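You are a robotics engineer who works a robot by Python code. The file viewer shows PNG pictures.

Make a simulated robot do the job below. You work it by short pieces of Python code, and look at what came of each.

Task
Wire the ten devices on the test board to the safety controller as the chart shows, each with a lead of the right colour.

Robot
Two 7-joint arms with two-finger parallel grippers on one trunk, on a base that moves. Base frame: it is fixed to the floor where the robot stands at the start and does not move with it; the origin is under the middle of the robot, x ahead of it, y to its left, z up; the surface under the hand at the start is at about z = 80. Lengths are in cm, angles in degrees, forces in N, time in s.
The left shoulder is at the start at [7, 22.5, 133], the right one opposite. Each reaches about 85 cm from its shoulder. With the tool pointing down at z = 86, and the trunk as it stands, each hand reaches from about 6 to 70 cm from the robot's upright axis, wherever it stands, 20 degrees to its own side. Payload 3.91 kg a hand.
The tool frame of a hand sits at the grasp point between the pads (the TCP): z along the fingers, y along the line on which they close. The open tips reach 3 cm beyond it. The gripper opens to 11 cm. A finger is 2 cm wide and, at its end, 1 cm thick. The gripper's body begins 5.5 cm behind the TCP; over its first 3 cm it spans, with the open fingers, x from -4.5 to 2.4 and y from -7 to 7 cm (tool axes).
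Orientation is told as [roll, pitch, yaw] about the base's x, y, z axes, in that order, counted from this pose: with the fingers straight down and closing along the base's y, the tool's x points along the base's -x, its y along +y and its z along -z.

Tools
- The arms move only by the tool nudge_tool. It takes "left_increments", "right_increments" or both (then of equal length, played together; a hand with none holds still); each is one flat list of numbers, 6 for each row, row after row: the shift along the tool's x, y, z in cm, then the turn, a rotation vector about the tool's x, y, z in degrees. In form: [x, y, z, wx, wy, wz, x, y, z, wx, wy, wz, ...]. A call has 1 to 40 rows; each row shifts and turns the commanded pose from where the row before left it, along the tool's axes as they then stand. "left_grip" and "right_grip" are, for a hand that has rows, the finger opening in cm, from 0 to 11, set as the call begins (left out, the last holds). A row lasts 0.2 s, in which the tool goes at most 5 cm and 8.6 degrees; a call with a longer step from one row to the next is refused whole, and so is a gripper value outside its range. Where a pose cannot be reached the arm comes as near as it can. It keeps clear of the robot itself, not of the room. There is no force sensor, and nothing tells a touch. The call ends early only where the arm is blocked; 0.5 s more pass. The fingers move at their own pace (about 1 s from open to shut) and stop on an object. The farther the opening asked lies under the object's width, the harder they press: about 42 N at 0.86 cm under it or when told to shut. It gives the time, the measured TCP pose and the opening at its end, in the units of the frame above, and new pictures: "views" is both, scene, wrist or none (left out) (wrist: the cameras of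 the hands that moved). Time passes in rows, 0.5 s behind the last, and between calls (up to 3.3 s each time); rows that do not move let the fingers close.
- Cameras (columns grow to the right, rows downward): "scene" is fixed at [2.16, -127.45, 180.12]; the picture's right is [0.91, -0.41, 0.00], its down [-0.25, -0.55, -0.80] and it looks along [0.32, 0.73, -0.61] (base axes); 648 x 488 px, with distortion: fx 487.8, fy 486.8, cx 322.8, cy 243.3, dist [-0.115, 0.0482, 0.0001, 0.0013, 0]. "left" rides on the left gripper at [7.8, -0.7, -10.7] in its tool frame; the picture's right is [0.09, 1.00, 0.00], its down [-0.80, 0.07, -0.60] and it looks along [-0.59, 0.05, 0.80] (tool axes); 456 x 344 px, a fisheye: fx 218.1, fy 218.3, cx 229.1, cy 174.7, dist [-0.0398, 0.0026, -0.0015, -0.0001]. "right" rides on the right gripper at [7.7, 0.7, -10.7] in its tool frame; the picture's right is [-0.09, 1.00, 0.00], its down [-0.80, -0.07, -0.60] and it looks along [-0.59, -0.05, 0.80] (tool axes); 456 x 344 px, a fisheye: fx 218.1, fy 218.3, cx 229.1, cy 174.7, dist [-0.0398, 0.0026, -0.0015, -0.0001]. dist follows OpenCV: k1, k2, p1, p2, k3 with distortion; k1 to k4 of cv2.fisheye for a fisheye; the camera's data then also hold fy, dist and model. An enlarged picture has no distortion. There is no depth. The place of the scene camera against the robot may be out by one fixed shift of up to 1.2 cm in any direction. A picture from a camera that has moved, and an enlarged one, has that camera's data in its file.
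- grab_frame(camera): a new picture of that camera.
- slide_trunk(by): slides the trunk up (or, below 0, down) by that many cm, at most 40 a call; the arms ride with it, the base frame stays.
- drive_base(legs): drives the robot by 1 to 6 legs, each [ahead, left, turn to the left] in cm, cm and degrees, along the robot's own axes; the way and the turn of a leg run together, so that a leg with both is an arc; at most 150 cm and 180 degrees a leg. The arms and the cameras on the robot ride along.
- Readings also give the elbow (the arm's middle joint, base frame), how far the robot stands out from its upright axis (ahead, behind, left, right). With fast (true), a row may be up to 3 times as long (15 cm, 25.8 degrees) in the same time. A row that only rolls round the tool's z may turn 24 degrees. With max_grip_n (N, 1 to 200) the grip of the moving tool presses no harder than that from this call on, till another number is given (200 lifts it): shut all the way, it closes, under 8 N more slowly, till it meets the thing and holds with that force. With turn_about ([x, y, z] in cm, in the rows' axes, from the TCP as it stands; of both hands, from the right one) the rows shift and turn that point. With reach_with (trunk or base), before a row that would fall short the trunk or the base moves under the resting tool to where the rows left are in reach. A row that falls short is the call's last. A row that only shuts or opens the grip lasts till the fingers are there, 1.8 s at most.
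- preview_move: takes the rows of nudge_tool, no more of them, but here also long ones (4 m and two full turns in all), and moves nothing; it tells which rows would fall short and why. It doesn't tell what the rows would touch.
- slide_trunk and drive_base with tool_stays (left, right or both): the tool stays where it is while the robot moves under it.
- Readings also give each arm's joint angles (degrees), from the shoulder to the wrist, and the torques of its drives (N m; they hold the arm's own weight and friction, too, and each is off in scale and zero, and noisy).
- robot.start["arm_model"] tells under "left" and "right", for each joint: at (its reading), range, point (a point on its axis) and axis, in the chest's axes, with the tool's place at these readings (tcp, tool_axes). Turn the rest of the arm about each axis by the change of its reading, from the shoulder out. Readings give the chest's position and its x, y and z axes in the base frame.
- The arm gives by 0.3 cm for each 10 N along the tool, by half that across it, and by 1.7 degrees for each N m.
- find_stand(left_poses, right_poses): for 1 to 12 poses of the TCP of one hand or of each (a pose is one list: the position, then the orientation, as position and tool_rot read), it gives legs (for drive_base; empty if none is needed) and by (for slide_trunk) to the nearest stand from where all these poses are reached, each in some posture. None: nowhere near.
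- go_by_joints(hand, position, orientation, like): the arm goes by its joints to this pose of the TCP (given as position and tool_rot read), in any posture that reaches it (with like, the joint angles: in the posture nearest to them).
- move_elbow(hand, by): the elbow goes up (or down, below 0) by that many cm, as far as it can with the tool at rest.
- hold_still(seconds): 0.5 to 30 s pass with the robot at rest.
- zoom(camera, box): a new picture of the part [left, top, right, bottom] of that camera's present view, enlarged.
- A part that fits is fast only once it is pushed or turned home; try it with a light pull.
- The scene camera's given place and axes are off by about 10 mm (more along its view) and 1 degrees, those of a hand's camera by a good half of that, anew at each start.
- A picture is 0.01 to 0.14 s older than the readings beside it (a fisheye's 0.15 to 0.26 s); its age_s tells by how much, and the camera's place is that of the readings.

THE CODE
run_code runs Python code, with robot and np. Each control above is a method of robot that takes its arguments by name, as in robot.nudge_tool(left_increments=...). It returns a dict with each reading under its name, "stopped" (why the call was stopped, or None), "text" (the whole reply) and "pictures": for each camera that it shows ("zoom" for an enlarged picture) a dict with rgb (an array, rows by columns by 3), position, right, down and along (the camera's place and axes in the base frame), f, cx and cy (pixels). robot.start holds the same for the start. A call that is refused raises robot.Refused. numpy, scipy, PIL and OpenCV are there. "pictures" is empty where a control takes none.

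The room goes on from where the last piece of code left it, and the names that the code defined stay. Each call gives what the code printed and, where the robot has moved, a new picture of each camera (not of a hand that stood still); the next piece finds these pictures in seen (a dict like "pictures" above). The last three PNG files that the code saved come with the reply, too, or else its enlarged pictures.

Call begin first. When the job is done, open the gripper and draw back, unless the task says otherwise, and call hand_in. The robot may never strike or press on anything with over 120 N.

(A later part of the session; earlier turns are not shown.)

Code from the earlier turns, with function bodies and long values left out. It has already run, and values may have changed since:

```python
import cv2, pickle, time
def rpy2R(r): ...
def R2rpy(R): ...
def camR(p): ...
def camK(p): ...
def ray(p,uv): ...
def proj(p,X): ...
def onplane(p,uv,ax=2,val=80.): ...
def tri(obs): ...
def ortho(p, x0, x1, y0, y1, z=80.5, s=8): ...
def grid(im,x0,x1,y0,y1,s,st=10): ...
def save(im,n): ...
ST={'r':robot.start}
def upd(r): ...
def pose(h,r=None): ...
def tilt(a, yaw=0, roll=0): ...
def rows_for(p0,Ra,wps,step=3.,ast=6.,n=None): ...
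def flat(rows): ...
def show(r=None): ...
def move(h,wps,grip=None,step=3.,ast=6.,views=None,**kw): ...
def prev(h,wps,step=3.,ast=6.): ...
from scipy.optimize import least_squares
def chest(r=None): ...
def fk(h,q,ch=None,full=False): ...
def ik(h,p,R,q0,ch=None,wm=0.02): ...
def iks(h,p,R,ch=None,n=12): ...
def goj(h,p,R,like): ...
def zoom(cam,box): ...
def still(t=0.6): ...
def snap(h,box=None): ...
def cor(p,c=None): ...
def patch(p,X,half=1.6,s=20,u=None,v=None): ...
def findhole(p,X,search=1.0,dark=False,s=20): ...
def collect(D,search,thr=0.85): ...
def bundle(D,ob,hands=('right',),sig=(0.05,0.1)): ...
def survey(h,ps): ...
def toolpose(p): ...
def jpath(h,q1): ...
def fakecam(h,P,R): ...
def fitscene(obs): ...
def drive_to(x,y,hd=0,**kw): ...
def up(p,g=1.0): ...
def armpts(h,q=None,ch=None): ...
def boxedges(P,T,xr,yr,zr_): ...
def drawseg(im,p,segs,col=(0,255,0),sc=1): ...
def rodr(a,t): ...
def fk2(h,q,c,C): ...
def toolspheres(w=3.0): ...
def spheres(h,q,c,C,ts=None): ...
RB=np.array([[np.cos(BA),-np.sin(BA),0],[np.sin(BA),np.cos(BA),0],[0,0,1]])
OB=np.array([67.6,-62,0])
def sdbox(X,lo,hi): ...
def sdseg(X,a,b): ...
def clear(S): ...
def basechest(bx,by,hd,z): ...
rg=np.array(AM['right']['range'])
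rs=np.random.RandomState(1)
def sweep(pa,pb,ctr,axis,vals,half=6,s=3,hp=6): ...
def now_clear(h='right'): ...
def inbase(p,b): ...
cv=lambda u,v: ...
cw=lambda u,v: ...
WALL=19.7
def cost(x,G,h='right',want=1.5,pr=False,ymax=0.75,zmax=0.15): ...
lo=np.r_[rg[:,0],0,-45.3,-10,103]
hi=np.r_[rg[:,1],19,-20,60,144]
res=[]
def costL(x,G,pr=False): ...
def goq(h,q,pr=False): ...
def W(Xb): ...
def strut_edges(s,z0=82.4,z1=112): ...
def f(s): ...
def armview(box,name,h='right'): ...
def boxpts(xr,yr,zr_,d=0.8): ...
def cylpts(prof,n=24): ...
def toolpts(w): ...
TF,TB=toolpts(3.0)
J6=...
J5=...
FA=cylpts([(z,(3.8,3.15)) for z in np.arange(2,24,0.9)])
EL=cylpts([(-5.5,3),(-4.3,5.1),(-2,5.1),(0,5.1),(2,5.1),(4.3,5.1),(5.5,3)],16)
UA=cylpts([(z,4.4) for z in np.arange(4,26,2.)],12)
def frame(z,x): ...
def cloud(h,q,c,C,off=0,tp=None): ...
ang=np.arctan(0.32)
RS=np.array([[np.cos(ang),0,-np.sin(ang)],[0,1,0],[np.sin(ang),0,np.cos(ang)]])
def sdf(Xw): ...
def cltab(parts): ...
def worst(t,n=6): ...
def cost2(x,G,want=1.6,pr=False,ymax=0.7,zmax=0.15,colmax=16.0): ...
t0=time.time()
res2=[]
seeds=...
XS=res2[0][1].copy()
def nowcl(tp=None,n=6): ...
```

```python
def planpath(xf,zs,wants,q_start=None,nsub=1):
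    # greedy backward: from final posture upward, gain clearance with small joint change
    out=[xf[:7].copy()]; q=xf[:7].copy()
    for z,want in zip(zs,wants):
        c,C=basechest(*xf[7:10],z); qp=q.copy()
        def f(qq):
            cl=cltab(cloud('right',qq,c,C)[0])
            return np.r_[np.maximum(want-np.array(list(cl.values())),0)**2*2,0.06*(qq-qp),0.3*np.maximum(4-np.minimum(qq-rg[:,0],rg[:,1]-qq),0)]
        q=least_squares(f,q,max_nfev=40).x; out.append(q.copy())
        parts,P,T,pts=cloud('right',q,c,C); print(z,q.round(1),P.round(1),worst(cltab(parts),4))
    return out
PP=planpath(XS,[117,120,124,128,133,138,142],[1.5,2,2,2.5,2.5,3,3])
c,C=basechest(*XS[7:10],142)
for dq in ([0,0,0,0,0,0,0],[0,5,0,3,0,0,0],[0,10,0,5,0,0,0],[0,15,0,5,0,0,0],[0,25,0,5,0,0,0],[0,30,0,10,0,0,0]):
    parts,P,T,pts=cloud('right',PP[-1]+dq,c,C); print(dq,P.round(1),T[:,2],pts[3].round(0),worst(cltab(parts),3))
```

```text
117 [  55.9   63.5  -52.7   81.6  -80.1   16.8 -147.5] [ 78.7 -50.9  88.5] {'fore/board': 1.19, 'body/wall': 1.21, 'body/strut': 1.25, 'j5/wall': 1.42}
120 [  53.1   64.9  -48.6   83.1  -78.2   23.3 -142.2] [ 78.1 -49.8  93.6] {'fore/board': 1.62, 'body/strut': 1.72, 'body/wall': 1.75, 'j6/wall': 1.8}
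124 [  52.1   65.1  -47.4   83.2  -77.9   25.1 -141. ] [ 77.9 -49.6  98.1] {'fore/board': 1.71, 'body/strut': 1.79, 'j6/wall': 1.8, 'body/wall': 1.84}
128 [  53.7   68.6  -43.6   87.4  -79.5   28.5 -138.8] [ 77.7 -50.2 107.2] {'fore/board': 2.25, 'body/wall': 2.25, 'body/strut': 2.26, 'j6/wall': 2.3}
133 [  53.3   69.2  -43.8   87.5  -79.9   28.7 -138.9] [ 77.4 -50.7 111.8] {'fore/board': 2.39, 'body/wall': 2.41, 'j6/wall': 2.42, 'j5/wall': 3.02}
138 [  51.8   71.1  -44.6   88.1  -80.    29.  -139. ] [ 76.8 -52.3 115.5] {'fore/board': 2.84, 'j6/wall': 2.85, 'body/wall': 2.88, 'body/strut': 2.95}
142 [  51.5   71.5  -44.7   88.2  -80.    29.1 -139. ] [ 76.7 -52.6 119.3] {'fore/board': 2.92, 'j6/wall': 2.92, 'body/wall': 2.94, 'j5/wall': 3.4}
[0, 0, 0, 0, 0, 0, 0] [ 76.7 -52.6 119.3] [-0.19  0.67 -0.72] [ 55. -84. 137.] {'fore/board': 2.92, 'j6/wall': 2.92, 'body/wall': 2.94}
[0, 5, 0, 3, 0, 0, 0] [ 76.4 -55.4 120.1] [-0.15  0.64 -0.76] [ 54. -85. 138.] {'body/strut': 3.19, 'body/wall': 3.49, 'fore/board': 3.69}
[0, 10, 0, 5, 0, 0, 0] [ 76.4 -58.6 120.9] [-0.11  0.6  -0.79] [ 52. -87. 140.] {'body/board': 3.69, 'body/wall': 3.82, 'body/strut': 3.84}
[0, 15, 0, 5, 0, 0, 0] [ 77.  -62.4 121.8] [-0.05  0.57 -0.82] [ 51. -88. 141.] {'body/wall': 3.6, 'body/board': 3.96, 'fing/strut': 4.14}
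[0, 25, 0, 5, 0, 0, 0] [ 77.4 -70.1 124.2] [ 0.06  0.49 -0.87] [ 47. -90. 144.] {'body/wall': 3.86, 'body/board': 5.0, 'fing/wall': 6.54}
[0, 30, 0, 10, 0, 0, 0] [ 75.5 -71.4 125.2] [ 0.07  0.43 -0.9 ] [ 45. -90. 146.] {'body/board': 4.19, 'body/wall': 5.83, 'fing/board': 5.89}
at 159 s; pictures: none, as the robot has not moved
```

```python
def chkpath(q1,n=9,h='right',tp=None):
    c,C=chest(); q0=np.array(ST['r'][h+'_joint angles']); m=9
    for s in np.linspace(0,1,n):
        parts,P,T,pts=cloud(h,q0+(np.array(q1)-q0)*s,c,C,0,tp); wv=worst(cltab(parts),2); m=min(m,min(wv.values())); print('  ',P.round(1),wv)
    return m
qA=np.array([60,85,-55,90,-75,25,-139.])
m=chkpath(qA)
if m>6:
    goq('right',qA); show(); print(nowcl())
```

```text
[ 59.8 -88.  110.1] {'j5/board': 17.24, 'body/board': 17.33}
   [ 60.8 -85.5 109.5] {'body/board': 15.07, 'j5/board': 16.41}
   [ 61.5 -83.4 109.1] {'body/board': 12.9, 'fing/board': 13.55}
   [ 62.  -81.7 108.9] {'body/board': 10.66, 'fing/board': 11.23}
   [ 62.4 -80.3 108.9] {'fing/board': 9.78, 'body/board': 10.06}
   [ 62.8 -79.3 109.2] {'fing/board': 8.53, 'body/board': 9.22}
   [ 63.  -78.6 109.7] {'fing/board': 7.81, 'body/board': 9.32}
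   [ 63.2 -78.3 110.4] {'fing/board': 7.75, 'body/board': 9.17}
   [ 63.4 -78.1 111.3] {'body/board': 7.8, 'fing/board': 8.14}
left [47.83, 17.64, 118.95] [-2.6, -26.8, 31.5] w 10.99 q [36.1, 116.8, -35.4, 111.7, -61.2, 7.4, 128.4] el [8.28, 9.69, 143.7]
right [63.3, -78.13, 111.22] [-1.9, 33.5, -118.0] w 11.0 q [73.8, 86.0, -70.0, 90.9, -73.3, 26.3, -138.1] el [27.7, -91.33, 132.12]
t 162.9 base [11.63, -40.41, 5.2] chest [12.27, -40.2, 132.8] stopped None
{'body/board': 7.87, 'fing/board': 8.22, 'fing/dev': 11.34, 'body/strut': 13.17, 'fing/strut': 14.54, 'body/dev': 15.49}
at 163 s; pictures: scene, right
```

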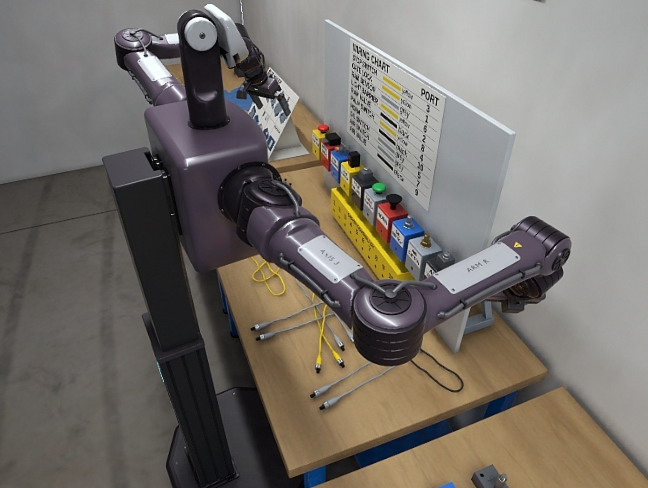

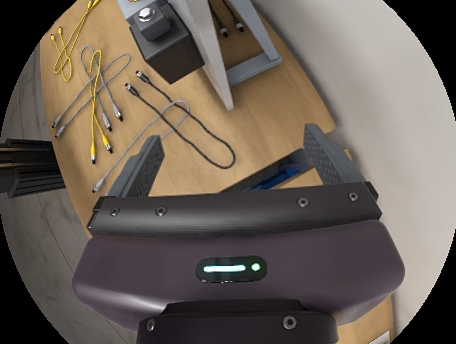

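```python
def grip(h,w,n=1,**kw):
    return upd(robot.nudge_tool(**{h+'_increments':[0.]*(6*n),h+'_grip':float(w)},**kw))
grip('right',3.0)
qB=np.array([74,108,-75,82,-65,15,-139.])
m=chkpath(qB,5)
for s in np.linspace(0,1,6):
    b=np.array([11.63,-40.41,5.2])*(1-s)+s*np.array([18,-45,26]); c,C=basechest(*b,133); parts,P,T,pts=cloud('right',qB,c,C); print(b,P,worst(cltab(parts),2))
```

```text
[ 63.3 -78.  111.4] {'body/board': 7.75, 'fing/board': 8.11}
   [ 62.6 -84.6 111.2] {'body/board': 13.5, 'fing/board': 14.28}
   [ 60.9 -91.2 111.2] {'body/board': 19.49, 'fing/board': 21.1}
   [ 58.2 -97.8 111.6] {'body/wall': 24.07, 'fing/wall': 24.28}
   [  54.5 -104.1  112.2] {'body/wall': 27.18, 'fing/wall': 27.86}
[ 11.63 -40.41   5.2 ] [  54.36 -104.74  112.31] {'body/wall': 27.36, 'fing/wall': 28.01}
[ 12.9  -41.33   9.36] [  60.19 -102.39  112.31] {'body/wall': 21.89, 'fing/wall': 22.18}
[ 14.18 -42.25  13.52] [ 65.76 -99.72 112.31] {'fing/wall': 16.63, 'body/wall': 16.7}
[ 15.45 -43.16  17.68] [ 71.07 -96.75 112.31] {'fing/wall': 11.38, 'body/wall': 11.81}
[ 16.73 -44.08  21.84] [ 76.09 -93.49 112.31] {'fing/wall': 6.45, 'body/wall': 7.24}
[ 18. -45.  26.] [ 80.79 -89.97 112.31] {'fing/wall': 1.87, 'body/wall': 2.5}
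at 164 s; pictures: scene, right
```

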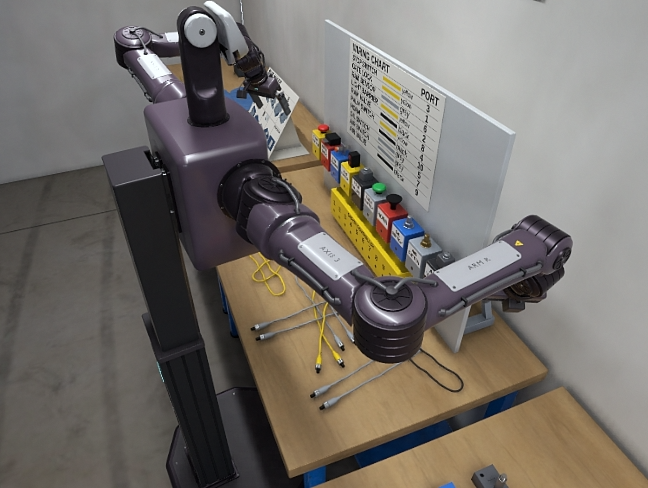

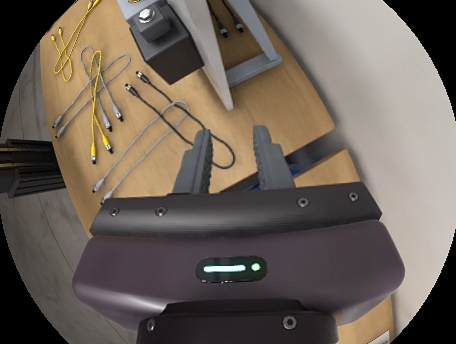

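```python
qB=np.array([74,120,-75,102,-68,15,-139.])
m=chkpath(qB,5)
for s in np.linspace(0,1,6):
    b=np.array([11.63,-40.41,5.2])*(1-s)+s*np.array([18,-45,26]); c,C=basechest(*b,133); parts,P,T,pts=cloud('right',qB,c,C); wv=worst(cltab(parts),2); m=min(m,min(wv.values())); print(b,P,wv)
if m>6:
    goq('right',qB); show(); print(nowcl())
    r=upd(robot.drive_base(legs=[[0,0,21]])); show(); print(nowcl())
```

```text
[ 63.3 -78.  111.4] {'body/board': 7.75, 'fing/board': 8.11}
   [ 60.5 -83.8 111.4] {'body/board': 12.98, 'fing/board': 14.43}
   [ 57.  -89.1 111.6] {'body/board': 18.13, 'fing/board': 20.71}
   [ 52.9 -93.8 112. ] {'body/board': 23.14, 'fing/board': 26.85}
   [ 48.2 -97.9 112.6] {'body/board': 27.99, 'body/dev': 32.35}
[ 11.63 -40.41   5.2 ] [ 48.05 -98.49 112.65] {'body/board': 28.59, 'body/dev': 32.95}
[ 12.9  -41.33   9.36] [ 53.44 -96.61 112.65] {'body/board': 24.43, 'body/wall': 28.43}
[ 14.18 -42.25  13.52] [ 58.62 -94.44 112.65] {'body/board': 20.61, 'body/wall': 23.7}
[ 15.45 -43.16  17.68] [ 63.56 -92.   112.65] {'body/board': 17.31, 'fing/wall': 19.13}
[ 16.73 -44.08  21.84] [ 68.25 -89.3  112.65] {'body/wall': 14.39, 'body/board': 14.52}
[ 18. -45.  26.] [ 72.67 -86.36 112.65] {'body/wall': 9.93, 'fing/wall': 10.24}
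left [47.98, 17.64, 119.03] [-2.6, -26.9, 31.5] w 10.99 q [35.9, 116.5, -35.5, 111.6, -61.0, 7.0, 128.4] el [8.24, 9.64, 143.94]
right [48.28, -97.93, 112.54] [12.3, 18.5, -136.3] w 2.99 q [69.0, 120.7, -72.9, 102.8, -64.9, 16.7, -137.4] el [10.71, -89.59, 138.31]
t 166.9 base [11.63, -40.41, 5.2] chest [12.18, -40.21, 133.01] stopped None
{'body/board': 28.01, 'body/dev': 32.37, 'body/strut': 32.72, 'fing/board': 32.78, 'body/wall': 33.17, 'fing/dev': 33.97}
left [25.02, 26.66, 118.94] [-2.5, -27.0, 52.2] w 10.99 q [35.9, 116.5, -35.5, 111.6, -60.9, 7.1, 128.4] el [-8.83, 5.15, 143.6]
right [66.29, -81.24, 112.47] [12.3, 18.4, -115.5] w 2.99 q [69.0, 120.8, -72.9, 102.8, -64.8, 16.7, -137.4] el [28.54, -86.79, 138.4]
t 168.6 base [12.24, -40.18, 26.1] chest [12.17, -40.19, 133.01] stopped None
{'body/board': 6.38, 'fing/board': 11.08, 'body/strut': 11.58, 'j6/board': 14.23, 'j5/board': 14.27, 'fing/dev': 15.08}
at 169 s; pictures: scene, right, left
```

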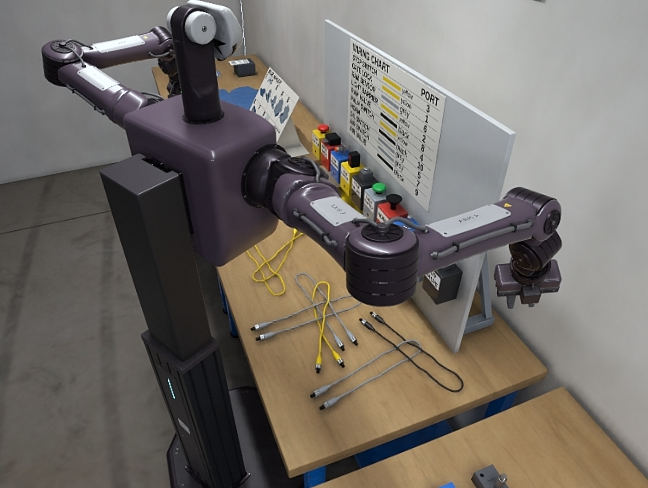

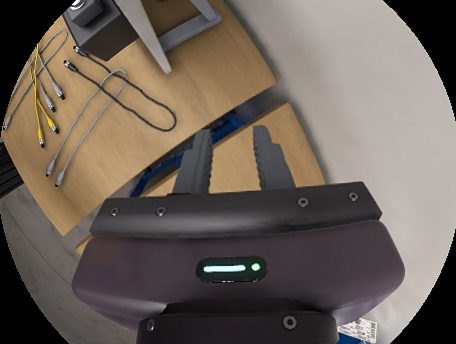

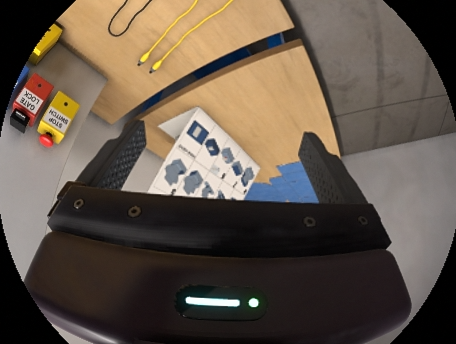

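```python
def drive_chest(x,y,**kw):
    c,C=chest(); d=C.T@np.array([x-c[0],y-c[1],0]); r=upd(robot.drive_base(legs=[[float(d[0]),float(d[1]),0.]],**kw))
    if r['stopped']: print('STOPPED',r['stopped'])
    return r
r=drive_chest(16.5,-43.5); show(); print(nowcl())
zc=dict(zoom('scene',[170,330,350,488])); zc['h']='scene'; zc=cor(zc); im=cv2.resize(up(zc,0.5),None,fx=1.5,fy=1.5); c,C=chest()
drawseg(im,zc,boxedges(np.array([c[0],c[1],0]),C,(-16.8,-6.5),(-6.3,6.3),(76,80)),(255,0,0),1.5)
drawseg(im,zc,[(np.array([16.2,-80.6,80]),np.array([18.3,-20,80]))],(0,255,0),1.5)
save(im,'zc.png')
```

```text
left [29.7, 23.05, 119.05] [-2.3, -26.8, 52.2] w 10.99 q [35.8, 116.5, -35.5, 111.6, -61.0, 7.0, 128.4] el [-4.72, 1.89, 143.88]
right [70.85, -84.84, 112.34] [12.1, 18.4, -115.5] w 2.99 q [69.0, 120.8, -72.9, 102.7, -64.8, 16.7, -137.5] el [32.75, -89.9, 138.45]
t 170.1 base [16.62, -43.7, 26.3] chest [16.69, -43.7, 132.99] stopped None
{'body/board': 10.62, 'body/wall': 11.78, 'fing/wall': 12.12, 'fing/board': 14.86, 'body/strut': 15.17, 'j5/board': 16.06}
at 170 s; pictures: scene, right, left, zc.png
```

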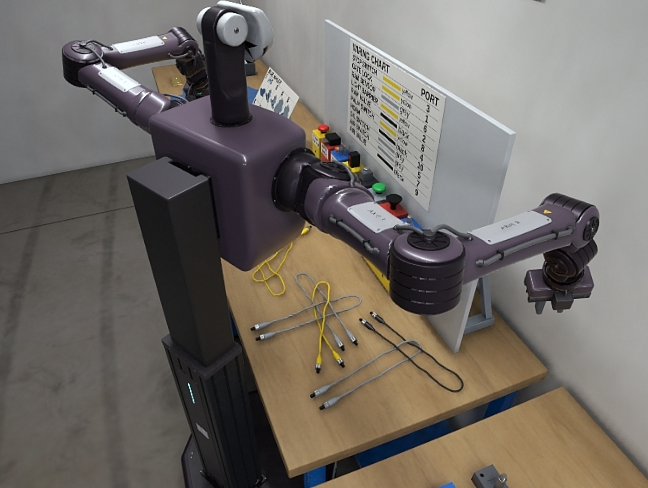

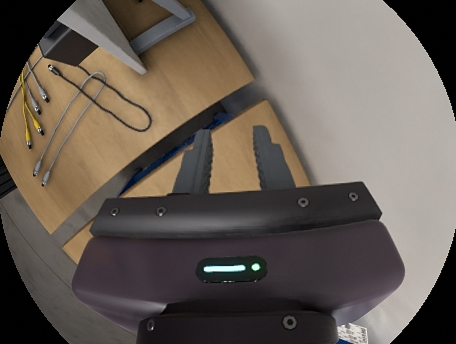

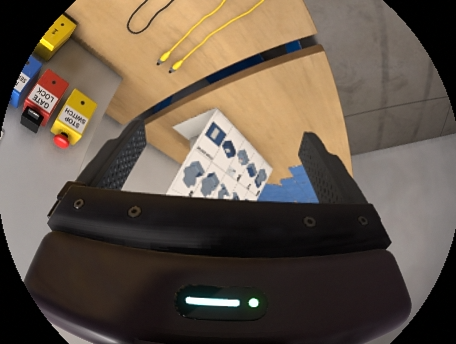

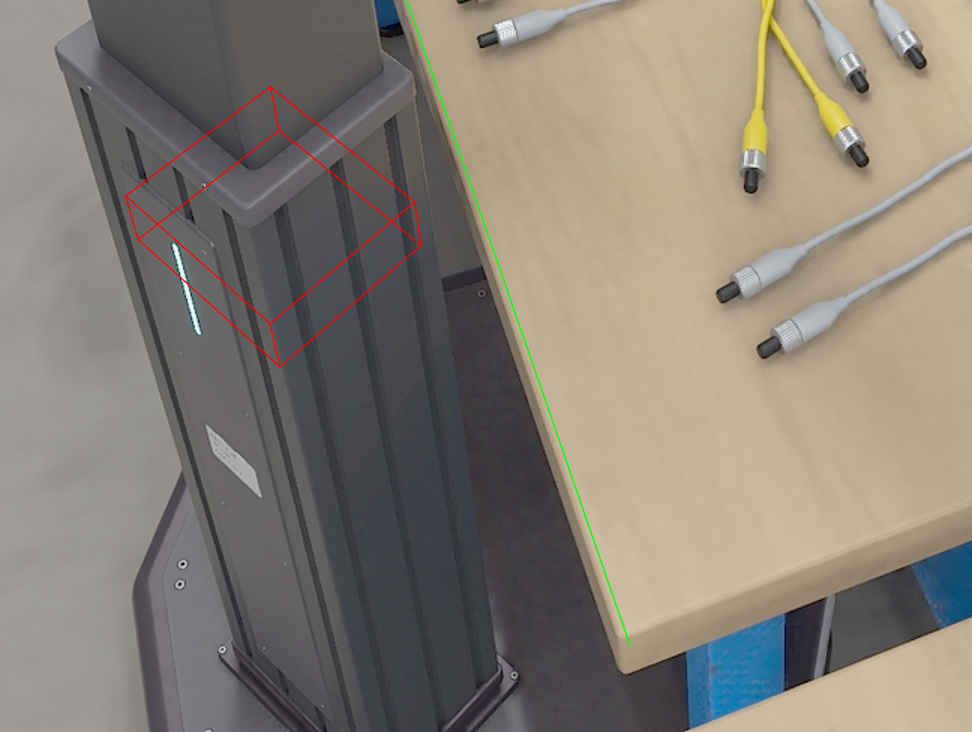

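```python
r=drive_chest(18.3,-44.8); show(); print(nowcl()); print(r['text'][:300])
def chestat(z):
    c,C=chest(); return np.array([c[0],c[1],z]),C
def cost3(x,G,want=1.6,pr=False,ymax=0.5,zmax=0.1):
    q=x[:7]; c,C=chestat(x[7]); parts,P,T,pts=cloud('right',q,c,C); cl=cltab(parts)
    if pr: print(x.round(1),worst(cl),'z',T[:,2],'y',T[:,1],'err',(P+2.2*T[:,2]-G),'lowest',parts['fing'][:,2].min().round(2))
    return np.r_[8*(P+2.2*T[:,2]-G),20*max(abs(T[2,1])-zmax,0),20*max(abs(T[1,1])-ymax,0),np.maximum(want-np.array(list(cl.values())),0)**2,0.3*np.maximum(4-np.minimum(q-rg[:,0],rg[:,1]-q),0)]
for gy in(-51.6,-51.2,-50.7):
    G=np.array([79.45,gy,81.25]); s=least_squares(cost3,np.r_[XS[:7],XS[10]],args=(G,),max_nfev=80); cost3(s.x,G,pr=True)
```

```text
left [31.11, 22.28, 118.8] [-2.5, -26.8, 52.2] w 10.99 q [35.8, 116.4, -35.5, 111.6, -61.0, 7.0, 128.4] el [-3.17, 0.53, 144.12]
right [72.28, -85.63, 112.36] [12.1, 18.3, -115.4] w 2.99 q [69.0, 120.7, -72.9, 102.7, -64.8, 16.7, -137.4] el [34.56, -91.45, 138.34]
t 171.5 base [17.99, -45.08, 26.0] chest [18.19, -44.6, 132.93] stopped None
{'body/wall': 10.32, 'fing/wall': 10.67, 'body/board': 11.9, 'fing/board': 15.94, 'body/strut': 16.22, 'j6/wall': 16.46}
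time_s: 171.5
left_position: [31.11, 22.28, 118.8]
left_tool_rot: [-2.5, -26.8, 52.2]
left_width: 10.99
left_joint angles: [35.8, 116.4, -35.5, 111.6, -61.0, 7.0, 128.4]
left_joint torques: [5.58, 12.68, 9.89, -0.74, 0.56, -0.42, -0.12]
left_elbow: [-3.17, 0.53, 144.12]
right_position: [72.28, -85.6
[  56.6   63.5  -54.    80.6  -80.6    8.2 -131.5  113.7] {'body/strut': 0.01, 'fore/board': 0.36, 'j6/strut': 0.38, 'fore/strut': 0.6, 'body/wall': 0.97, 'j5/wall': 1.9} z [-0.08  0.43 -0.9 ] y [ 0.98 -0.14 -0.15] err [0.03 0.06 0.02] lowest 79.76
[  56.8   63.6  -53.6   80.4  -80.6    9.8 -135.   113.1] {'body/strut': 0.12, 'j6/strut': 0.44, 'fore/board': 0.45, 'fore/strut': 0.7, 'body/wall': 0.97, 'j5/wall': 1.81} z [-0.08  0.46 -0.88] y [ 0.99 -0.08 -0.14] err [0.03 0.05 0.02] lowest 79.77
[  63.6   64.9  -60.3   79.6  -80.2   16.8 -150.2  110.8] {'body/strut': 0.38, 'body/wall': 0.48, 'fore/board': 0.68, 'j6/strut': 0.85, 'fore/strut': 0.98, 'j6/wall': 1.38} z [-0.12  0.51 -0.85] y [ 0.98  0.17 -0.04] err [ 0.01 -0.01  0.02] lowest 79.98
at 172 s; pictures: scene, right, left
```

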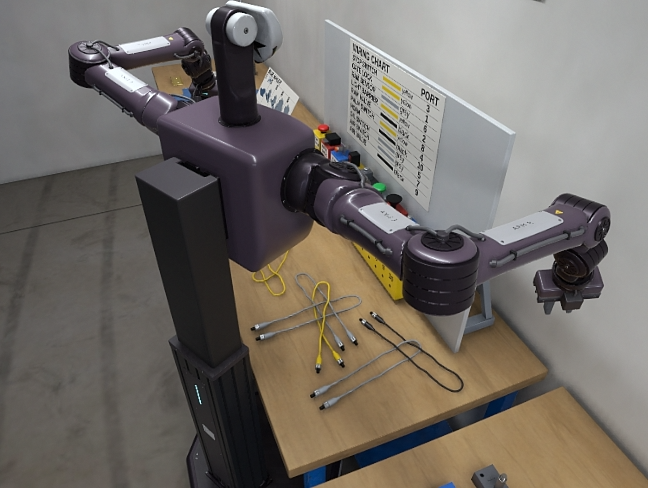

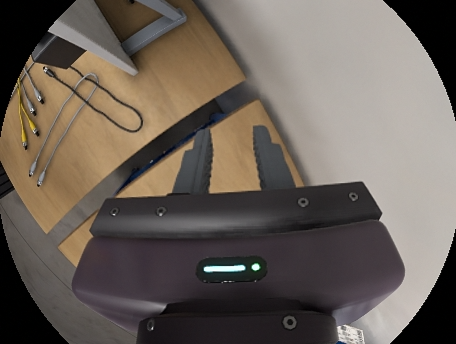

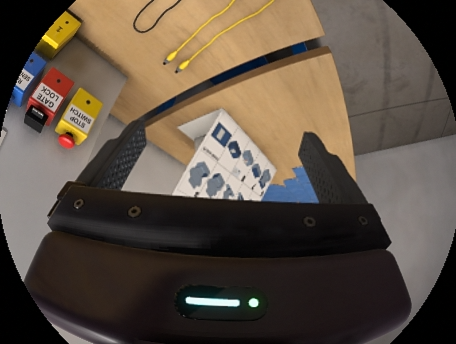

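```python
def cost4(x,db=(0,0),want=1.4,pr=False):
    q=x[:7]; c,C=chestat(x[7]); c=c+[db[0],db[1],0]; parts,P,T,pts=cloud('right',q,c,C); cl=cltab(parts); G=P+2.2*T[:,2]; low=(P+3*T[:,2])[2]-abs(T[2,0])-2.0*abs(T[2,1])
    if pr: print(x.round(1),worst(cl),'z',T[:,2],'y',T[:,1],'G',G,'low',round(low,2))
    return np.r_[8*max(abs(G[0]-79.5)-0.45,0),8*max(-51.0-G[1],0),10*(low-80.12),20*max(abs(T[2,1])-0.1,0),20*max(abs(T[1,1])-0.5,0),np.maximum(want-np.array(list(cl.values())),0)**3*2,0.3*np.maximum(4-np.minimum(q-rg[:,0],rg[:,1]-q),0)]
BEST={}
for db in((0,0),(0.7,-0.5)):
    rr=[]
    for i in range(10):
        x0=np.array([62,64,-58,79,-80,16,-150,111.])+rs.randn(8)*[5,2,5,2,1,5,10,3]
        s=least_squares(cost4,x0,args=(db,),max_nfev=60,diff_step=1e-3); rr.append((s.cost,s.x))
    rr.sort(key=lambda o:o[0]); BEST[db]=rr[0][1]
    for cst,x in rr[:3]: print(db,round(cst,2),end=' '); cost4(x,db,pr=True)
```

```text
(0, 0) 0.83 [  53.3   61.   -47.    76.6  -80.1   20.2 -147.3  110.8] {'body/wall': 0.68, 'fore/board': 0.72, 'j6/strut': 0.75, 'j5/wall': 0.83, 'body/strut': 0.89, 'j6/wall': 0.98} z [-0.16  0.65 -0.75] y [ 0.99  0.11 -0.12] G [ 79.04 -47.38  81.61] low 80.12
(0, 0) 1.15 [  52.9   60.7  -47.6   76.3  -80.6   17.3 -152.3  112.1] {'body/wall': 0.61, 'fore/board': 0.67, 'body/strut': 0.76, 'j6/strut': 0.8, 'j5/wall': 0.82, 'fore/strut': 1.02} z [-0.15  0.6  -0.78] y [ 0.98  0.16 -0.07] G [ 79.03 -48.16  81.5 ] low 80.13
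(0, 0) 2.28 [  52.4   61.5  -47.1   77.3  -80.6   16.3 -168.4  112.3] {'body/wall': 0.54, 'body/strut': 0.58, 'fore/board': 0.63, 'j6/strut': 0.67, 'j5/wall': 1.1, 'fore/strut': 1.19} z [-0.14  0.59 -0.79] y [0.92 0.37 0.12] G [ 79.04 -48.7   81.6 ] low 80.14
(0.7, -0.5) 0.39 [  55.4   61.8  -53.6   79.1  -79.7   13.2 -148.1  114.1] {'fore/board': 0.76, 'body/wall': 0.76, 'body/strut': 0.83, 'j5/wall': 0.95, 'j6/strut': 0.97, 'fore/strut': 0.98} z [-0.14  0.51 -0.85] y [ 0.99  0.14 -0.08] G [ 79.04 -49.75  81.49] low 80.12
(0.7, -0.5) 0.99 [  59.2   64.1  -54.1   82.1  -80.1   17.4 -163.5  110.2] {'body/wall': 0.6, 'body/strut': 0.72, 'j6/strut': 0.75, 'fore/strut': 0.86, 'fore/board': 0.87, 'j5/wall': 1.4} z [-0.14  0.56 -0.82] y [0.92 0.39 0.11] G [ 79.03 -49.02  81.57] low 80.13
(0.7, -0.5) 3.06 [  51.7   58.5  -52.8   75.   -79.7    6.4 -150.9  118.7] {'fore/board': 0.41, 'j5/wall': 0.54, 'body/wall': 0.71, 'body/strut': 0.77, 'fore/strut': 0.94, 'j6/strut': 1.35} z [-0.13  0.43 -0.89] y [ 0.99  0.12 -0.09] G [ 79.16 -50.95  81.45] low 80.12
at 172 s; pictures: none, as the robot has not moved
```

```python
def planup(xf,zs,wants):
    out=[xf.copy()]; q=xf[:7].copy()
    for z,want in zip(zs,wants):
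        c,C=chestat(z); qp=q.copy()
        def f(qq):
            cl=cltab(cloud('right',qq,c,C)[0])
            return np.r_[np.maximum(want-np.array(list(cl.values())),0)**2*2,0.08*(qq-qp),0.3*np.maximum(5-np.minimum(qq-rg[:,0],rg[:,1]-qq),0)]
        q=least_squares(f,q,max_nfev=40,diff_step=1e-3).x; out.append(np.r_[q,z])
        parts,P,T,pts=cloud('right',q,c,C); print(z,q.round(1),P.round(1),worst(cltab(parts),4))
    return out
XF=BEST[(0,0)]
PP=planup(XF,[113,116,120,125,130,136,141],[1.3,1.7,2,2.5,3,3,3.3])
r=upd(robot.slide_trunk(by=8)); show()
qC=PP[-1][:7]+[3,28,-5,12,3,-8,0]; chkpath(qC,6)
c,C=chest()
for s in np.linspace(0,1,8):
    parts,P,T,pts=cloud('right',qC*(1-s)+s*PP[-1][:7],c,C); print(P,worst(cltab(parts),3))
```

```text
113 [  52.5   62.7  -45.8   78.7  -79.2   22.6 -146.6] [ 79.  -48.8  86.7] {'body/wall': 1.01, 'fore/board': 1.03, 'body/strut': 1.05, 'j6/wall': 1.31}
116 [  51.7   64.6  -44.    80.9  -79.1   25.3 -145.4] [ 78.6 -49.1  91.4] {'fore/board': 1.4, 'body/wall': 1.43, 'body/strut': 1.46, 'j6/wall': 1.65}
120 [  49.1   64.3  -42.7   79.9  -79.    28.  -144.1] [ 77.8 -49.1  94.7] {'fore/board': 1.6, 'body/strut': 1.72, 'j6/wall': 1.72, 'body/wall': 1.79}
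125 [  43.2   64.2  -37.4   80.8  -76.6   32.4 -139.7] [ 77.2 -48.4 100.1] {'fore/board': 1.89, 'body/strut': 2.03, 'j6/wall': 2.13, 'body/wall': 2.15}
130 [  45.9   69.5  -31.9   86.8  -79.    35.2 -140.9] [ 77.2 -49.7 112.6] {'fore/board': 2.68, 'body/wall': 2.68, 'j6/wall': 2.69, 'body/strut': 2.7}
136 [  45.2   70.5  -32.1   87.2  -79.    35.4 -141. ] [ 77.  -50.3 118.1] {'fore/board': 2.86, 'body/wall': 2.88, 'j6/wall': 2.88, 'body/strut': 3.82}
141 [  44.1   71.7  -32.5   87.6  -79.1   35.7 -141.1] [ 76.6 -51.2 122.3] {'fore/board': 3.14, 'j6/wall': 3.15, 'body/wall': 3.16, 'body/board': 4.16}
left [30.97, 22.16, 126.82] [-2.5, -26.9, 52.3] w 10.99 q [36.1, 116.2, -35.7, 111.6, -61.1, 6.7, 128.3] el [-3.28, 0.82, 151.79]
right [72.18, -85.63, 120.54] [12.3, 18.5, -115.5] w 2.99 q [69.2, 120.7, -73.2, 102.7, -64.8, 16.6, -137.5] el [34.36, -91.37, 146.31]
t 173.1 base [17.99, -45.08, 26.0] chest [18.01, -44.51, 141.13] stopped None
   [ 72.1 -85.6 120.6] {'body/wall': 10.46, 'fing/wall': 10.8}
   [ 74.  -82.2 122.2] {'body/wall': 8.57, 'fing/wall': 9.17}
   [ 75.3 -78.5 123.4] {'body/wall': 7.15, 'body/board': 7.85}
   [ 76.2 -74.8 124.5] {'body/wall': 6.19, 'body/board': 6.24}
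   [ 76.6 -71.  125.3] {'body/board': 3.93, 'body/wall': 5.67}
   [ 76.6 -67.4 126. ] {'body/board': 2.66, 'fing/board': 5.46}
[ 76.65 -67.44 126.03] {'body/board': 2.66, 'fing/board': 5.46, 'body/wall': 5.48}
[ 76.95 -65.14 125.34] {'body/board': 2.88, 'body/wall': 4.95, 'fing/strut': 5.73}
[ 77.13 -62.81 124.71] {'body/board': 3.36, 'body/wall': 4.54, 'fing/strut': 5.4}
[ 77.2  -60.48 124.13] {'body/board': 3.79, 'body/wall': 4.18, 'fing/strut': 5.35}
[ 77.16 -58.14 123.62] {'body/wall': 3.8, 'body/board': 3.98, 'fore/board': 4.92}
[ 77.01 -55.8  123.17] {'body/wall': 3.54, 'body/board': 4.1, 'fore/board': 4.27}
[ 76.76 -53.47 122.79] {'body/wall': 3.41, 'fore/board': 3.66, 'j6/wall': 3.81}
[ 76.41 -51.16 122.47] {'fore/board': 2.96, 'j6/wall': 3.31, 'body/wall': 3.32}
at 173 s; pictures: scene, right, left
```

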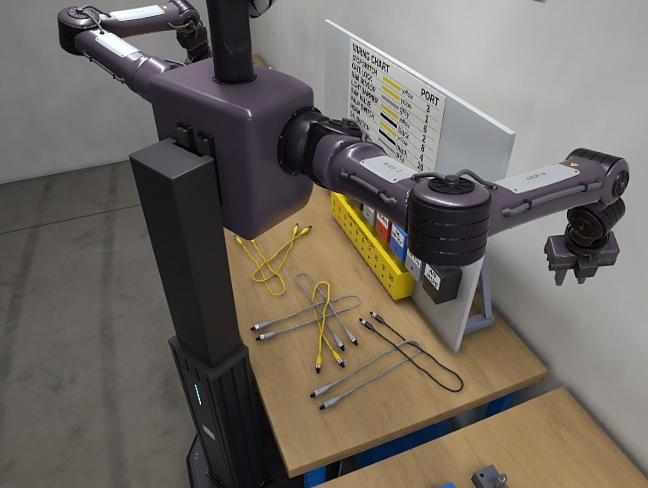

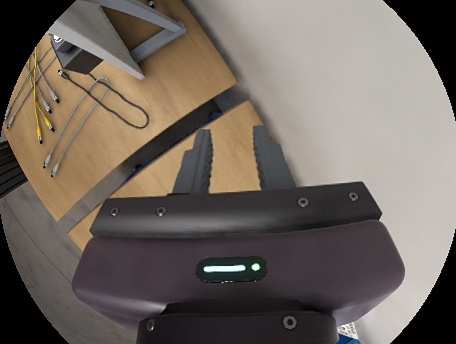

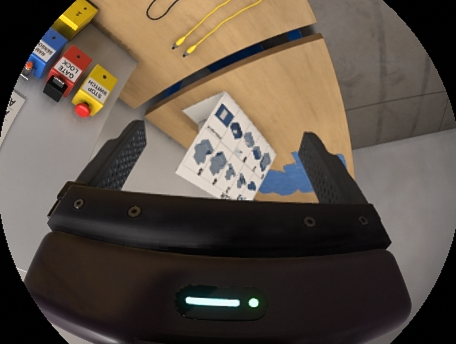

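```python
def stepq(q1,n,minc,h='right'):
    q0=np.array(ST['r'][h+'_joint angles'])
    for s in np.linspace(0,1,n+1)[1:]:
        q=q0+(np.array(q1)-q0)*s; r=goq(h,q); wv=nowcl(n=3)
        c,C=chest(); P,T,pts,_=fk2(h,q,c,C)
        print(pose(h)[0],'dP',pose(h)[0]-P,'dq',(np.array(r[h+'_joint angles'])-q).round(1),'z',c[2],wv,r['stopped'])
        if min(wv.values())<minc or r['stopped']: print('halt'); return False
    return True
qC2=qC+[0,0,0,-3,0,0,0]
if stepq(qC2,4,2.3): stepq(PP[-1][:7]+[0,3,0,1,0,0,0],4,2.0)
still(); zt_=cor(snap('right',[170,20,300,150])); save(up(zt_,0.7),'zt.png')
```

```text
[ 74.59 -81.73 122.61] dP [0.06 0.01 0.01] dq [ 1.  -0.2 -0.2  0.2 -0.7 -0.4  0.2] z 141.1 {'body/wall': 7.96, 'fing/wall': 8.56, 'body/board': 9.68} None
[ 76.38 -77.38 124.17] dP [0.24 0.12 0.23] dq [ 1.9 -0.3 -0.6  0.4 -1.3 -0.9 -0.1] z 140.89 {'body/wall': 6.12, 'fing/wall': 7.04, 'body/board': 8.03} None
[ 77.26 -73.12 125.05] dP [ 0.03 -0.03 -0.1 ] dq [-2.9  1.6  1.5  1.3  2.4  1.   1. ] z 140.92 {'body/wall': 5.16, 'body/board': 5.62, 'fing/wall': 6.48} None
[ 77.82 -68.77 126.12] dP [-0.09  0.02  0.  ] dq [ 1.3  0.4 -1.1  0.7  0.4 -0.1  0.5] z 140.94 {'body/board': 4.02, 'body/wall': 4.44, 'fing/wall': 6.28} None
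[ 78.03 -64.7  125.  ] dP [-0.01 -0.02 -0.1 ] dq [ 0.1  0.1 -0.   0.4  0.2 -0.1  0.2] z 140.94 {'body/wall': 3.91, 'body/board': 3.96, 'fing/wall': 6.28} None
[ 77.95 -60.59 124.15] dP [0.04 0.08 0.05] dq [ 0.6  0.3 -0.7  0.5  0.6 -0.1  0.5] z 140.94 {'body/wall': 3.6, 'body/board': 4.51, 'j6/wall': 5.36} None
[ 77.57 -56.75 123.34] dP [0.04 0.05 0.17] dq [ 1.8  0.4 -2.1  0.6  0.7  0.2  0.8] z 140.81 {'body/wall': 3.18, 'j6/wall': 4.18, 'body/board': 4.58} None
[ 76.75 -52.9  122.55] dP [ 0.03 -0.01 -0.14] dq [ 2.4  1.4 -3.9  0.7  2.3  1.2  0.9] z 140.89 {'body/wall': 3.26, 'fore/board': 3.53, 'j6/wall': 3.55} None
at 183 s; pictures: scene, right, zt.png
```

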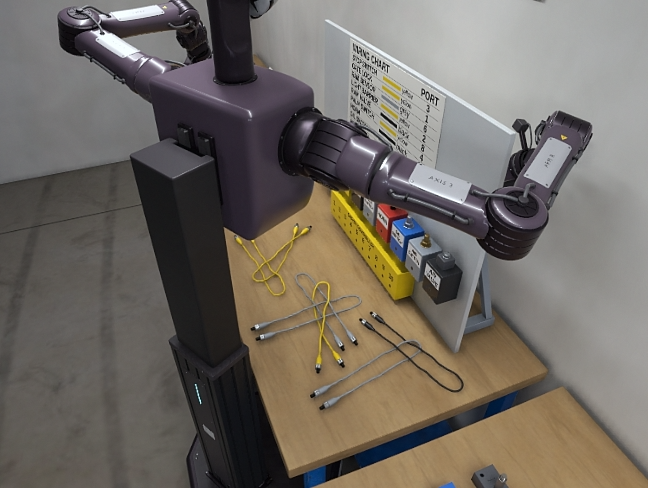

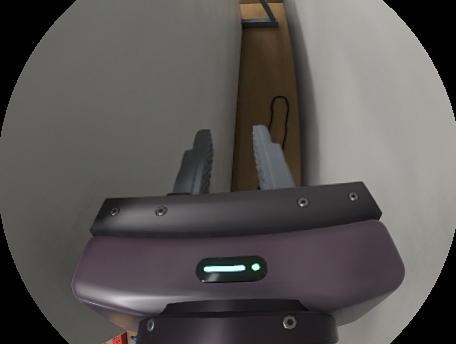

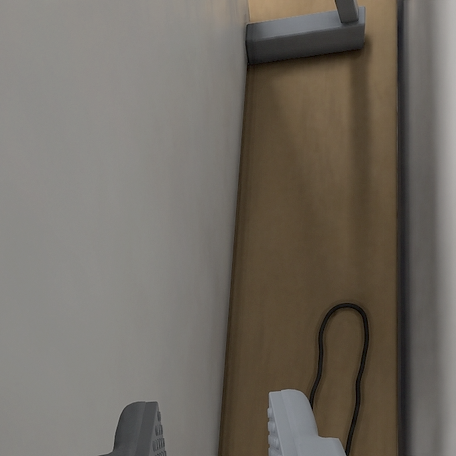

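```python
def cloudview(box,name,keys=('fore','j5','j6'),sc=1.5):
    z=dict(zoom('scene',box)); z['h']='scene'; z=cor(z); im=cv2.resize(up(z,0.7),None,fx=sc,fy=sc,interpolation=cv2.INTER_CUBIC)
    c,C=chest(); q=ST['r']['right_joint angles']; P,_,_,_=fk2('right',q,c,C); parts=cloud('right',q,c,C,pose('right')[0]-P)[0]
    for k in keys:
        u=(proj(z,parts[k])*sc).astype(np.int32); cv2.polylines(im,[cv2.convexHull(u)],True,(0,255,0),1)
    drawseg(im,z,[(W([0,-5.6,80]),W([0,-5.6,142])),(W([-1.3,-5.6,80]),W([-1.3,-5.6,142]))]+strut_edges([13.0,-0.32,1.05,-0.65,1.35],82.4,119),(255,0,0),sc)
    save(im,name)
cloudview([460,90,620,260],'cv1.png')
r=upd(robot.slide_trunk(by=-10.5)); show(); print(nowcl())
```

```text
left [30.9, 22.24, 116.41] [-2.5, -26.9, 52.3] w 10.99 q [36.2, 116.7, -35.9, 111.9, -60.8, 7.0, 128.4] el [-3.26, 0.68, 141.66]
right [76.85, -52.98, 112.08] [-11.5, 50.8, -93.6] w 2.99 q [44.7, 75.3, -34.0, 88.9, -77.8, 36.1, -140.8] el [53.11, -84.24, 125.47]
t 184.7 base [17.99, -45.08, 26.0] chest [18.07, -44.41, 130.53] stopped None
{'body/strut': 1.05, 'body/wall': 3.15, 'j6/wall': 3.43, 'fore/board': 3.71, 'fing/strut': 3.84, 'body/board': 4.29}
at 185 s; pictures: scene, right, left, cv1.png
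```

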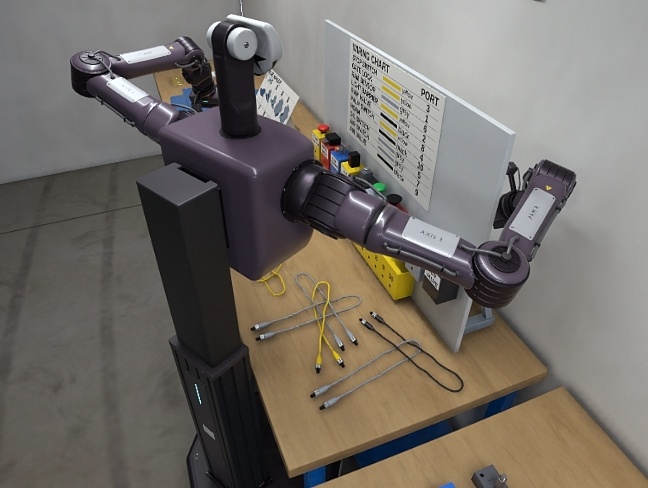

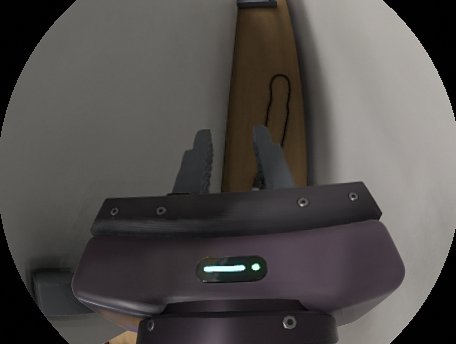

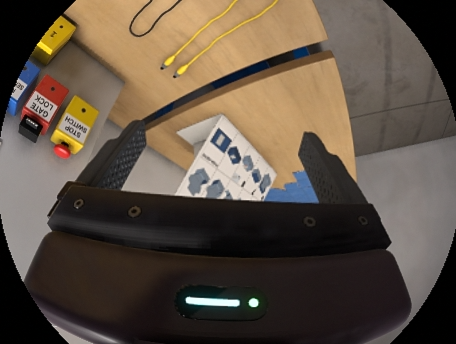

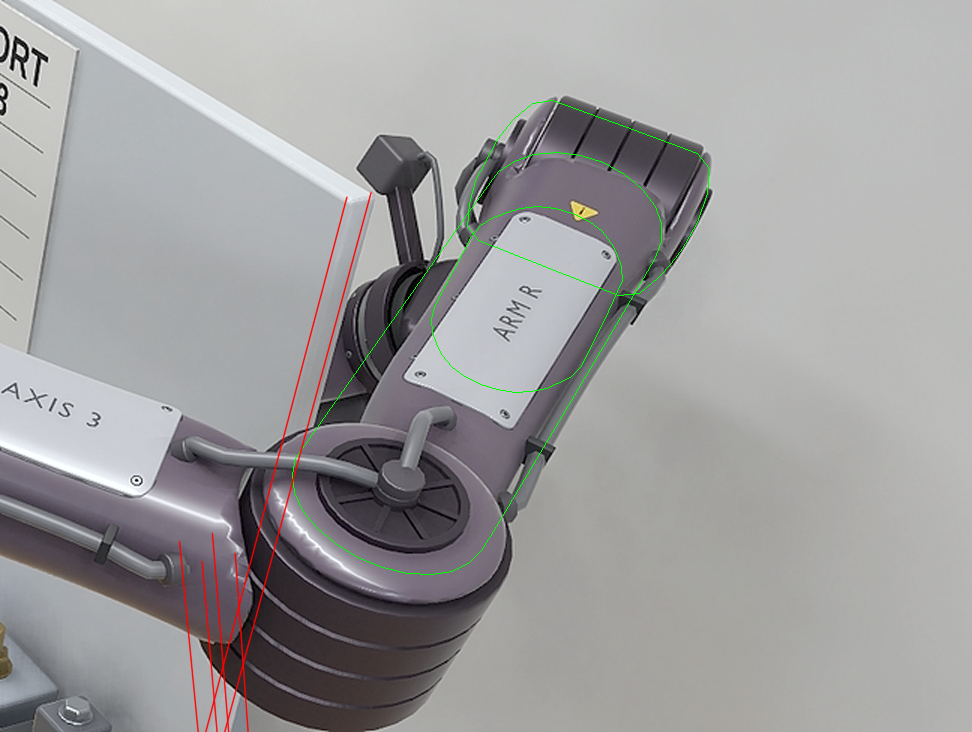

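```python
FA=cylpts([(z,(np.interp(z,[2,9],[3.8,3.35]),3.15)) for z in np.arange(2,24,0.9)])
rr=[]
def cost5(x,pr=False):
    r=cost4(x,want=1.5,pr=pr); c,C=chestat(x[7]); P,T,_,_=fk2('right',x[:7],c,C); G=P+2.2*T[:,2]
    return np.r_[r,4*(G[0]-79.5),2*max(G[1]+47.5,0)]
for i in range(16):
    x0=XF+rs.randn(8)*[4,2,4,2,1,4,8,2]
    s=least_squares(cost5,x0,max_nfev=60,diff_step=1e-3); rr.append((s.cost,s.x))
rr.sort(key=lambda o:o[0])
for cst,x in rr[:4]: print(round(cst,2),end=' '); cost5(x,pr=True)
XF=rr[0][1]
PP=planup(XF,[XF[7]+d for d in(2,5,9,13)],[1.4,1.7,2,2.3])
chkpath(PP[-1][:7],6)
```

```text
1.02 [  52.3   60.4  -46.9   76.4  -80.5   14.1 -145.   112.8] {'body/wall': 0.75, 'fore/board': 0.75, 'j6/strut': 0.89, 'fore/strut': 0.98, 'j5/wall': 1.01, 'body/strut': 1.01} z [-0.12  0.57 -0.81] y [ 0.99  0.05 -0.12] G [ 79.46 -48.44  81.58] low 80.12
1.05 [  52.5   60.5  -47.4   76.3  -80.3   14.8 -145.6  112.8] {'body/wall': 0.72, 'fore/board': 0.78, 'j6/strut': 0.88, 'body/strut': 0.97, 'j5/wall': 0.98, 'fore/strut': 1.01} z [-0.13  0.58 -0.8 ] y [ 0.99  0.06 -0.12] G [ 79.42 -48.39  81.58] low 80.12
1.07 [  53.1   60.8  -47.2   76.8  -80.6   15.3 -144.7  112.1] {'body/wall': 0.72, 'fore/board': 0.79, 'j6/strut': 0.86, 'fore/strut': 0.99, 'body/strut': 1.0, 'j5/wall': 1.01} z [-0.13  0.59 -0.8 ] y [ 0.99  0.05 -0.12] G [ 79.44 -48.27  81.59] low 80.12
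1.08 [  54.6   61.3  -49.    77.1  -80.6   15.7 -144.2  111.8] {'body/wall': 0.72, 'fore/board': 0.8, 'j6/strut': 0.89, 'body/strut': 0.94, 'fore/strut': 0.98, 'j5/wall': 1.03} z [-0.13  0.58 -0.81] y [ 0.99  0.05 -0.12] G [ 79.43 -48.48  81.59] low 80.12
114.84432126174636 [  51.3   62.3  -45.4   78.7  -79.4   17.8 -144.8] [ 79.3 -49.5  86.9] {'fore/board': 1.09, 'body/wall': 1.09, 'body/strut': 1.14, 'j6/strut': 1.4}
117.84432126174636 [  50.4   63.9  -44.2   80.2  -79.1   20.  -144.5] [ 78.9 -49.9  90.8] {'fore/board': 1.42, 'body/wall': 1.43, 'body/strut': 1.47, 'j6/wall': 1.9}
121.84432126174636 [  48.7   63.9  -43.6   79.7  -79.    22.  -143.4] [ 78.3 -49.9  94.2] {'fore/board': 1.62, 'body/wall': 1.72, 'body/strut': 1.73, 'j5/wall': 1.99}
125.84432126174636 [  44.9   63.3  -40.4   78.8  -78.3   26.8 -140.8] [ 77.4 -49.3  98.3] {'fore/board': 1.84, 'body/strut': 1.95, 'body/wall': 2.0, 'j5/wall': 2.04}
   [ 76.7 -52.9 112.1] {'body/strut': 1.0, 'body/wall': 3.31}
   [ 77.1 -52.2 110.4] {'body/strut': 1.21, 'body/wall': 2.84}
   [ 77.3 -51.5 108.5] {'body/strut': 1.35, 'body/wall': 2.47}
   [ 77.5 -50.8 106.7] {'body/strut': 1.45, 'body/wall': 2.21}
   [ 77.5 -50.  104.8] {'body/strut': 1.57, 'body/wall': 2.05}
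   [ 77.4 -49.3 102.9] {'fore/board': 1.84, 'body/wall': 2.0}
at 185 s; pictures: none, as the robot has not moved
```

```python
def cl_at(dz,tp=None):
    c,C=chest(); q=ST['r']['right_joint angles']; P,_,_,_=fk2('right',q,c,C)
    return worst(cltab(cloud('right',q,c,C,pose('right')[0]-P+[0,0,dz],tp)[0]),4)
def sink(z,minc):
    dz=z-chest()[0][2]; wv=cl_at(dz)
    if min(wv.values())<minc: print('would be',wv); return False
    r=upd(robot.slide_trunk(by=float(dz))); print('trunk',chest()[0],pose('right')[0],nowcl(n=4),r['stopped']); return not r['stopped']
ok=stepq(PP[-1][:7],3,0.9) and sink(PP[-1][7],1.2) and stepq(PP[-2][:7],1,1.2) and sink(PP[-2][7],1.1)
still(); zt_=cor(snap('right',[185,90,305,200])); save(up(zt_,0.6),'zt.png')
```

```text
[ 77.25 -51.77 109.11] dP [-0.14 -0.02 -0.16] dq [-0.3  0.4 -0.2  0.7  0.8  0.1  0.4] z 130.68 {'body/strut': 1.25, 'body/wall': 2.62, 'j6/wall': 2.91} None
[ 77.71 -50.5  106.29] dP [0.04 0.02 0.11] dq [ 1.   0.  -1.  -0.1  0.3  0.3  0.1] z 130.68 {'body/strut': 1.74, 'body/wall': 1.94, 'j6/wall': 2.16} None
[ 77.57 -49.29 103.06] dP [ 0.02 -0.01 -0.03] dq [ 1.4  0.2 -1.8 -0.   0.4  0.6  0.2] z 130.68 {'body/wall': 1.87, 'j5/wall': 1.92, 'fore/board': 1.93} None
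trunk [ 18.17 -44.48 125.52] [ 77.69 -49.28  98.26] {'body/wall': 1.74, 'j6/wall': 1.82, 'j5/wall': 1.86, 'body/strut': 1.93} None
[ 78.41 -49.95  97.86] dP [ 0.02  0.03 -0.02] dq [ 1.2  0.6 -2.3  0.3  1.3  0.7  0.5] z 125.51 {'body/wall': 1.61, 'fore/board': 1.62, 'body/strut': 1.75} None
trunk [ 18.09 -44.39 122.25] [ 78.37 -50.01  94.31] {'body/wall': 1.63, 'fore/board': 1.67, 'body/strut': 1.68, 'j6/wall': 1.96} None
at 191 s; pictures: scene, right, left, zt.png
```

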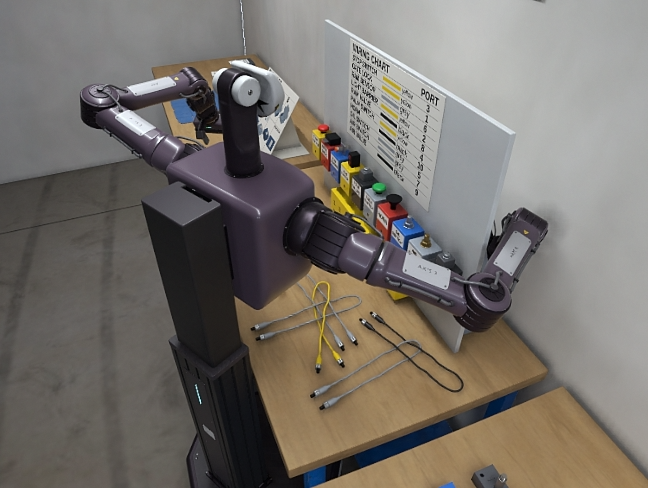

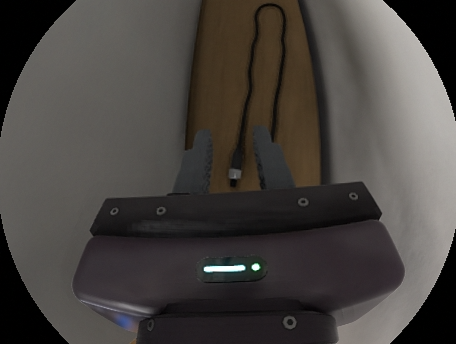

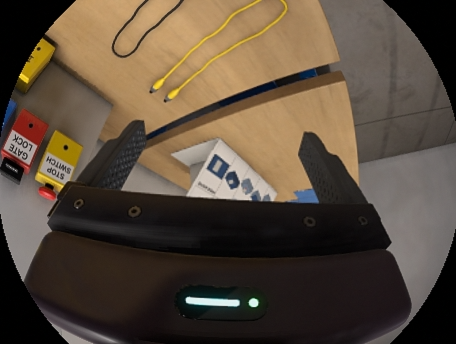

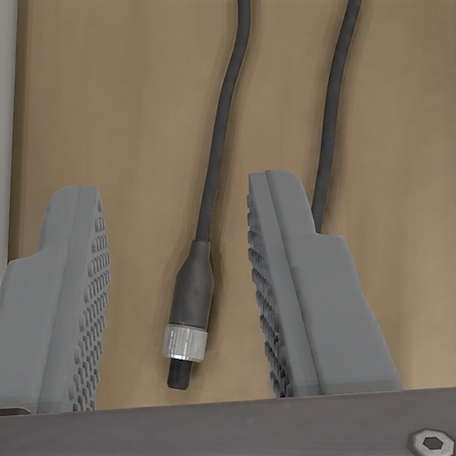

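```python
print('axis',onplane(zt_,[(177,388),(181,359),(187,326),(194,277),(201,241)],2,80.75))
print('nut w',onplane(zt_,[(163,340),(205,344)],2,80.75),'nose',onplane(zt_,[(168,372),(189,374)],2,80.7),'body',onplane(zt_,[(172,300),(211,304)],2,80.75),'cable',onplane(zt_,[(205,190),(217,191)],2,80.25))
print('other cable',onplane(zt_,[(318,228),(324,160),(335,80)],2,80.3))
def rawpic(p):
    return p
def fingview(p,name,w=None,h='right',sc=2):
    P,T=p['tool']; w=w or ST['r'][h+'_width']; im=cv2.resize(up(p,0.6),None,fx=sc,fy=sc,interpolation=cv2.INTER_CUBIC)
    for s in(-1,1): drawseg(im,p,boxedges(P,T,(-1,1),(s*w/2,s*(w/2+1)),(0,3)),(0,255,0),sc)
    save(im,name)
fingview(zt_,'fv.png')
ok=stepq(PP[-3][:7],1,1.0) and sink(PP[-3][7],1.0)
still(); zt2=cor(snap('right',[195,90,305,200])); save(up(zt2,0.6),'zt.png')
```

```text
axis [[ 75.64 -51.49  80.75]
 [ 75.8  -50.43  80.75]
 [ 76.04 -49.23  80.75]
 [ 76.33 -47.43  80.75]
 [ 76.61 -46.1   80.75]]
nut w [[ 75.13 -49.72  80.75]
 [ 76.7  -49.91  80.75]] nose [[ 75.29 -50.9   80.7 ]
 [ 76.08 -50.99  80.7 ]] body [[ 75.49 -48.24  80.75]
 [ 76.95 -48.45  80.75]] cable [[ 76.71 -44.06  80.25]
 [ 77.16 -44.14  80.25]]
other cable [[ 80.83 -45.78  80.3 ]
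 [ 81.11 -43.29  80.3 ]
 [ 81.59 -40.35  80.3 ]]
[ 78.88 -49.87  95.22] dP [-0.06 -0.03 -0.01] dq [ 1.3  0.5 -1.9  0.4  0.7  0.5  0.7] z 122.24 {'fore/board': 1.38, 'body/wall': 1.48, 'body/strut': 1.94} None
trunk [ 18.18 -44.49 117.54] [ 78.96 -49.67  90.89] {'fore/board': 1.3, 'body/wall': 1.41, 'body/strut': 1.58, 'j6/wall': 1.91} None
at 193 s; pictures: scene, right, left, fv.png, zt.png
```

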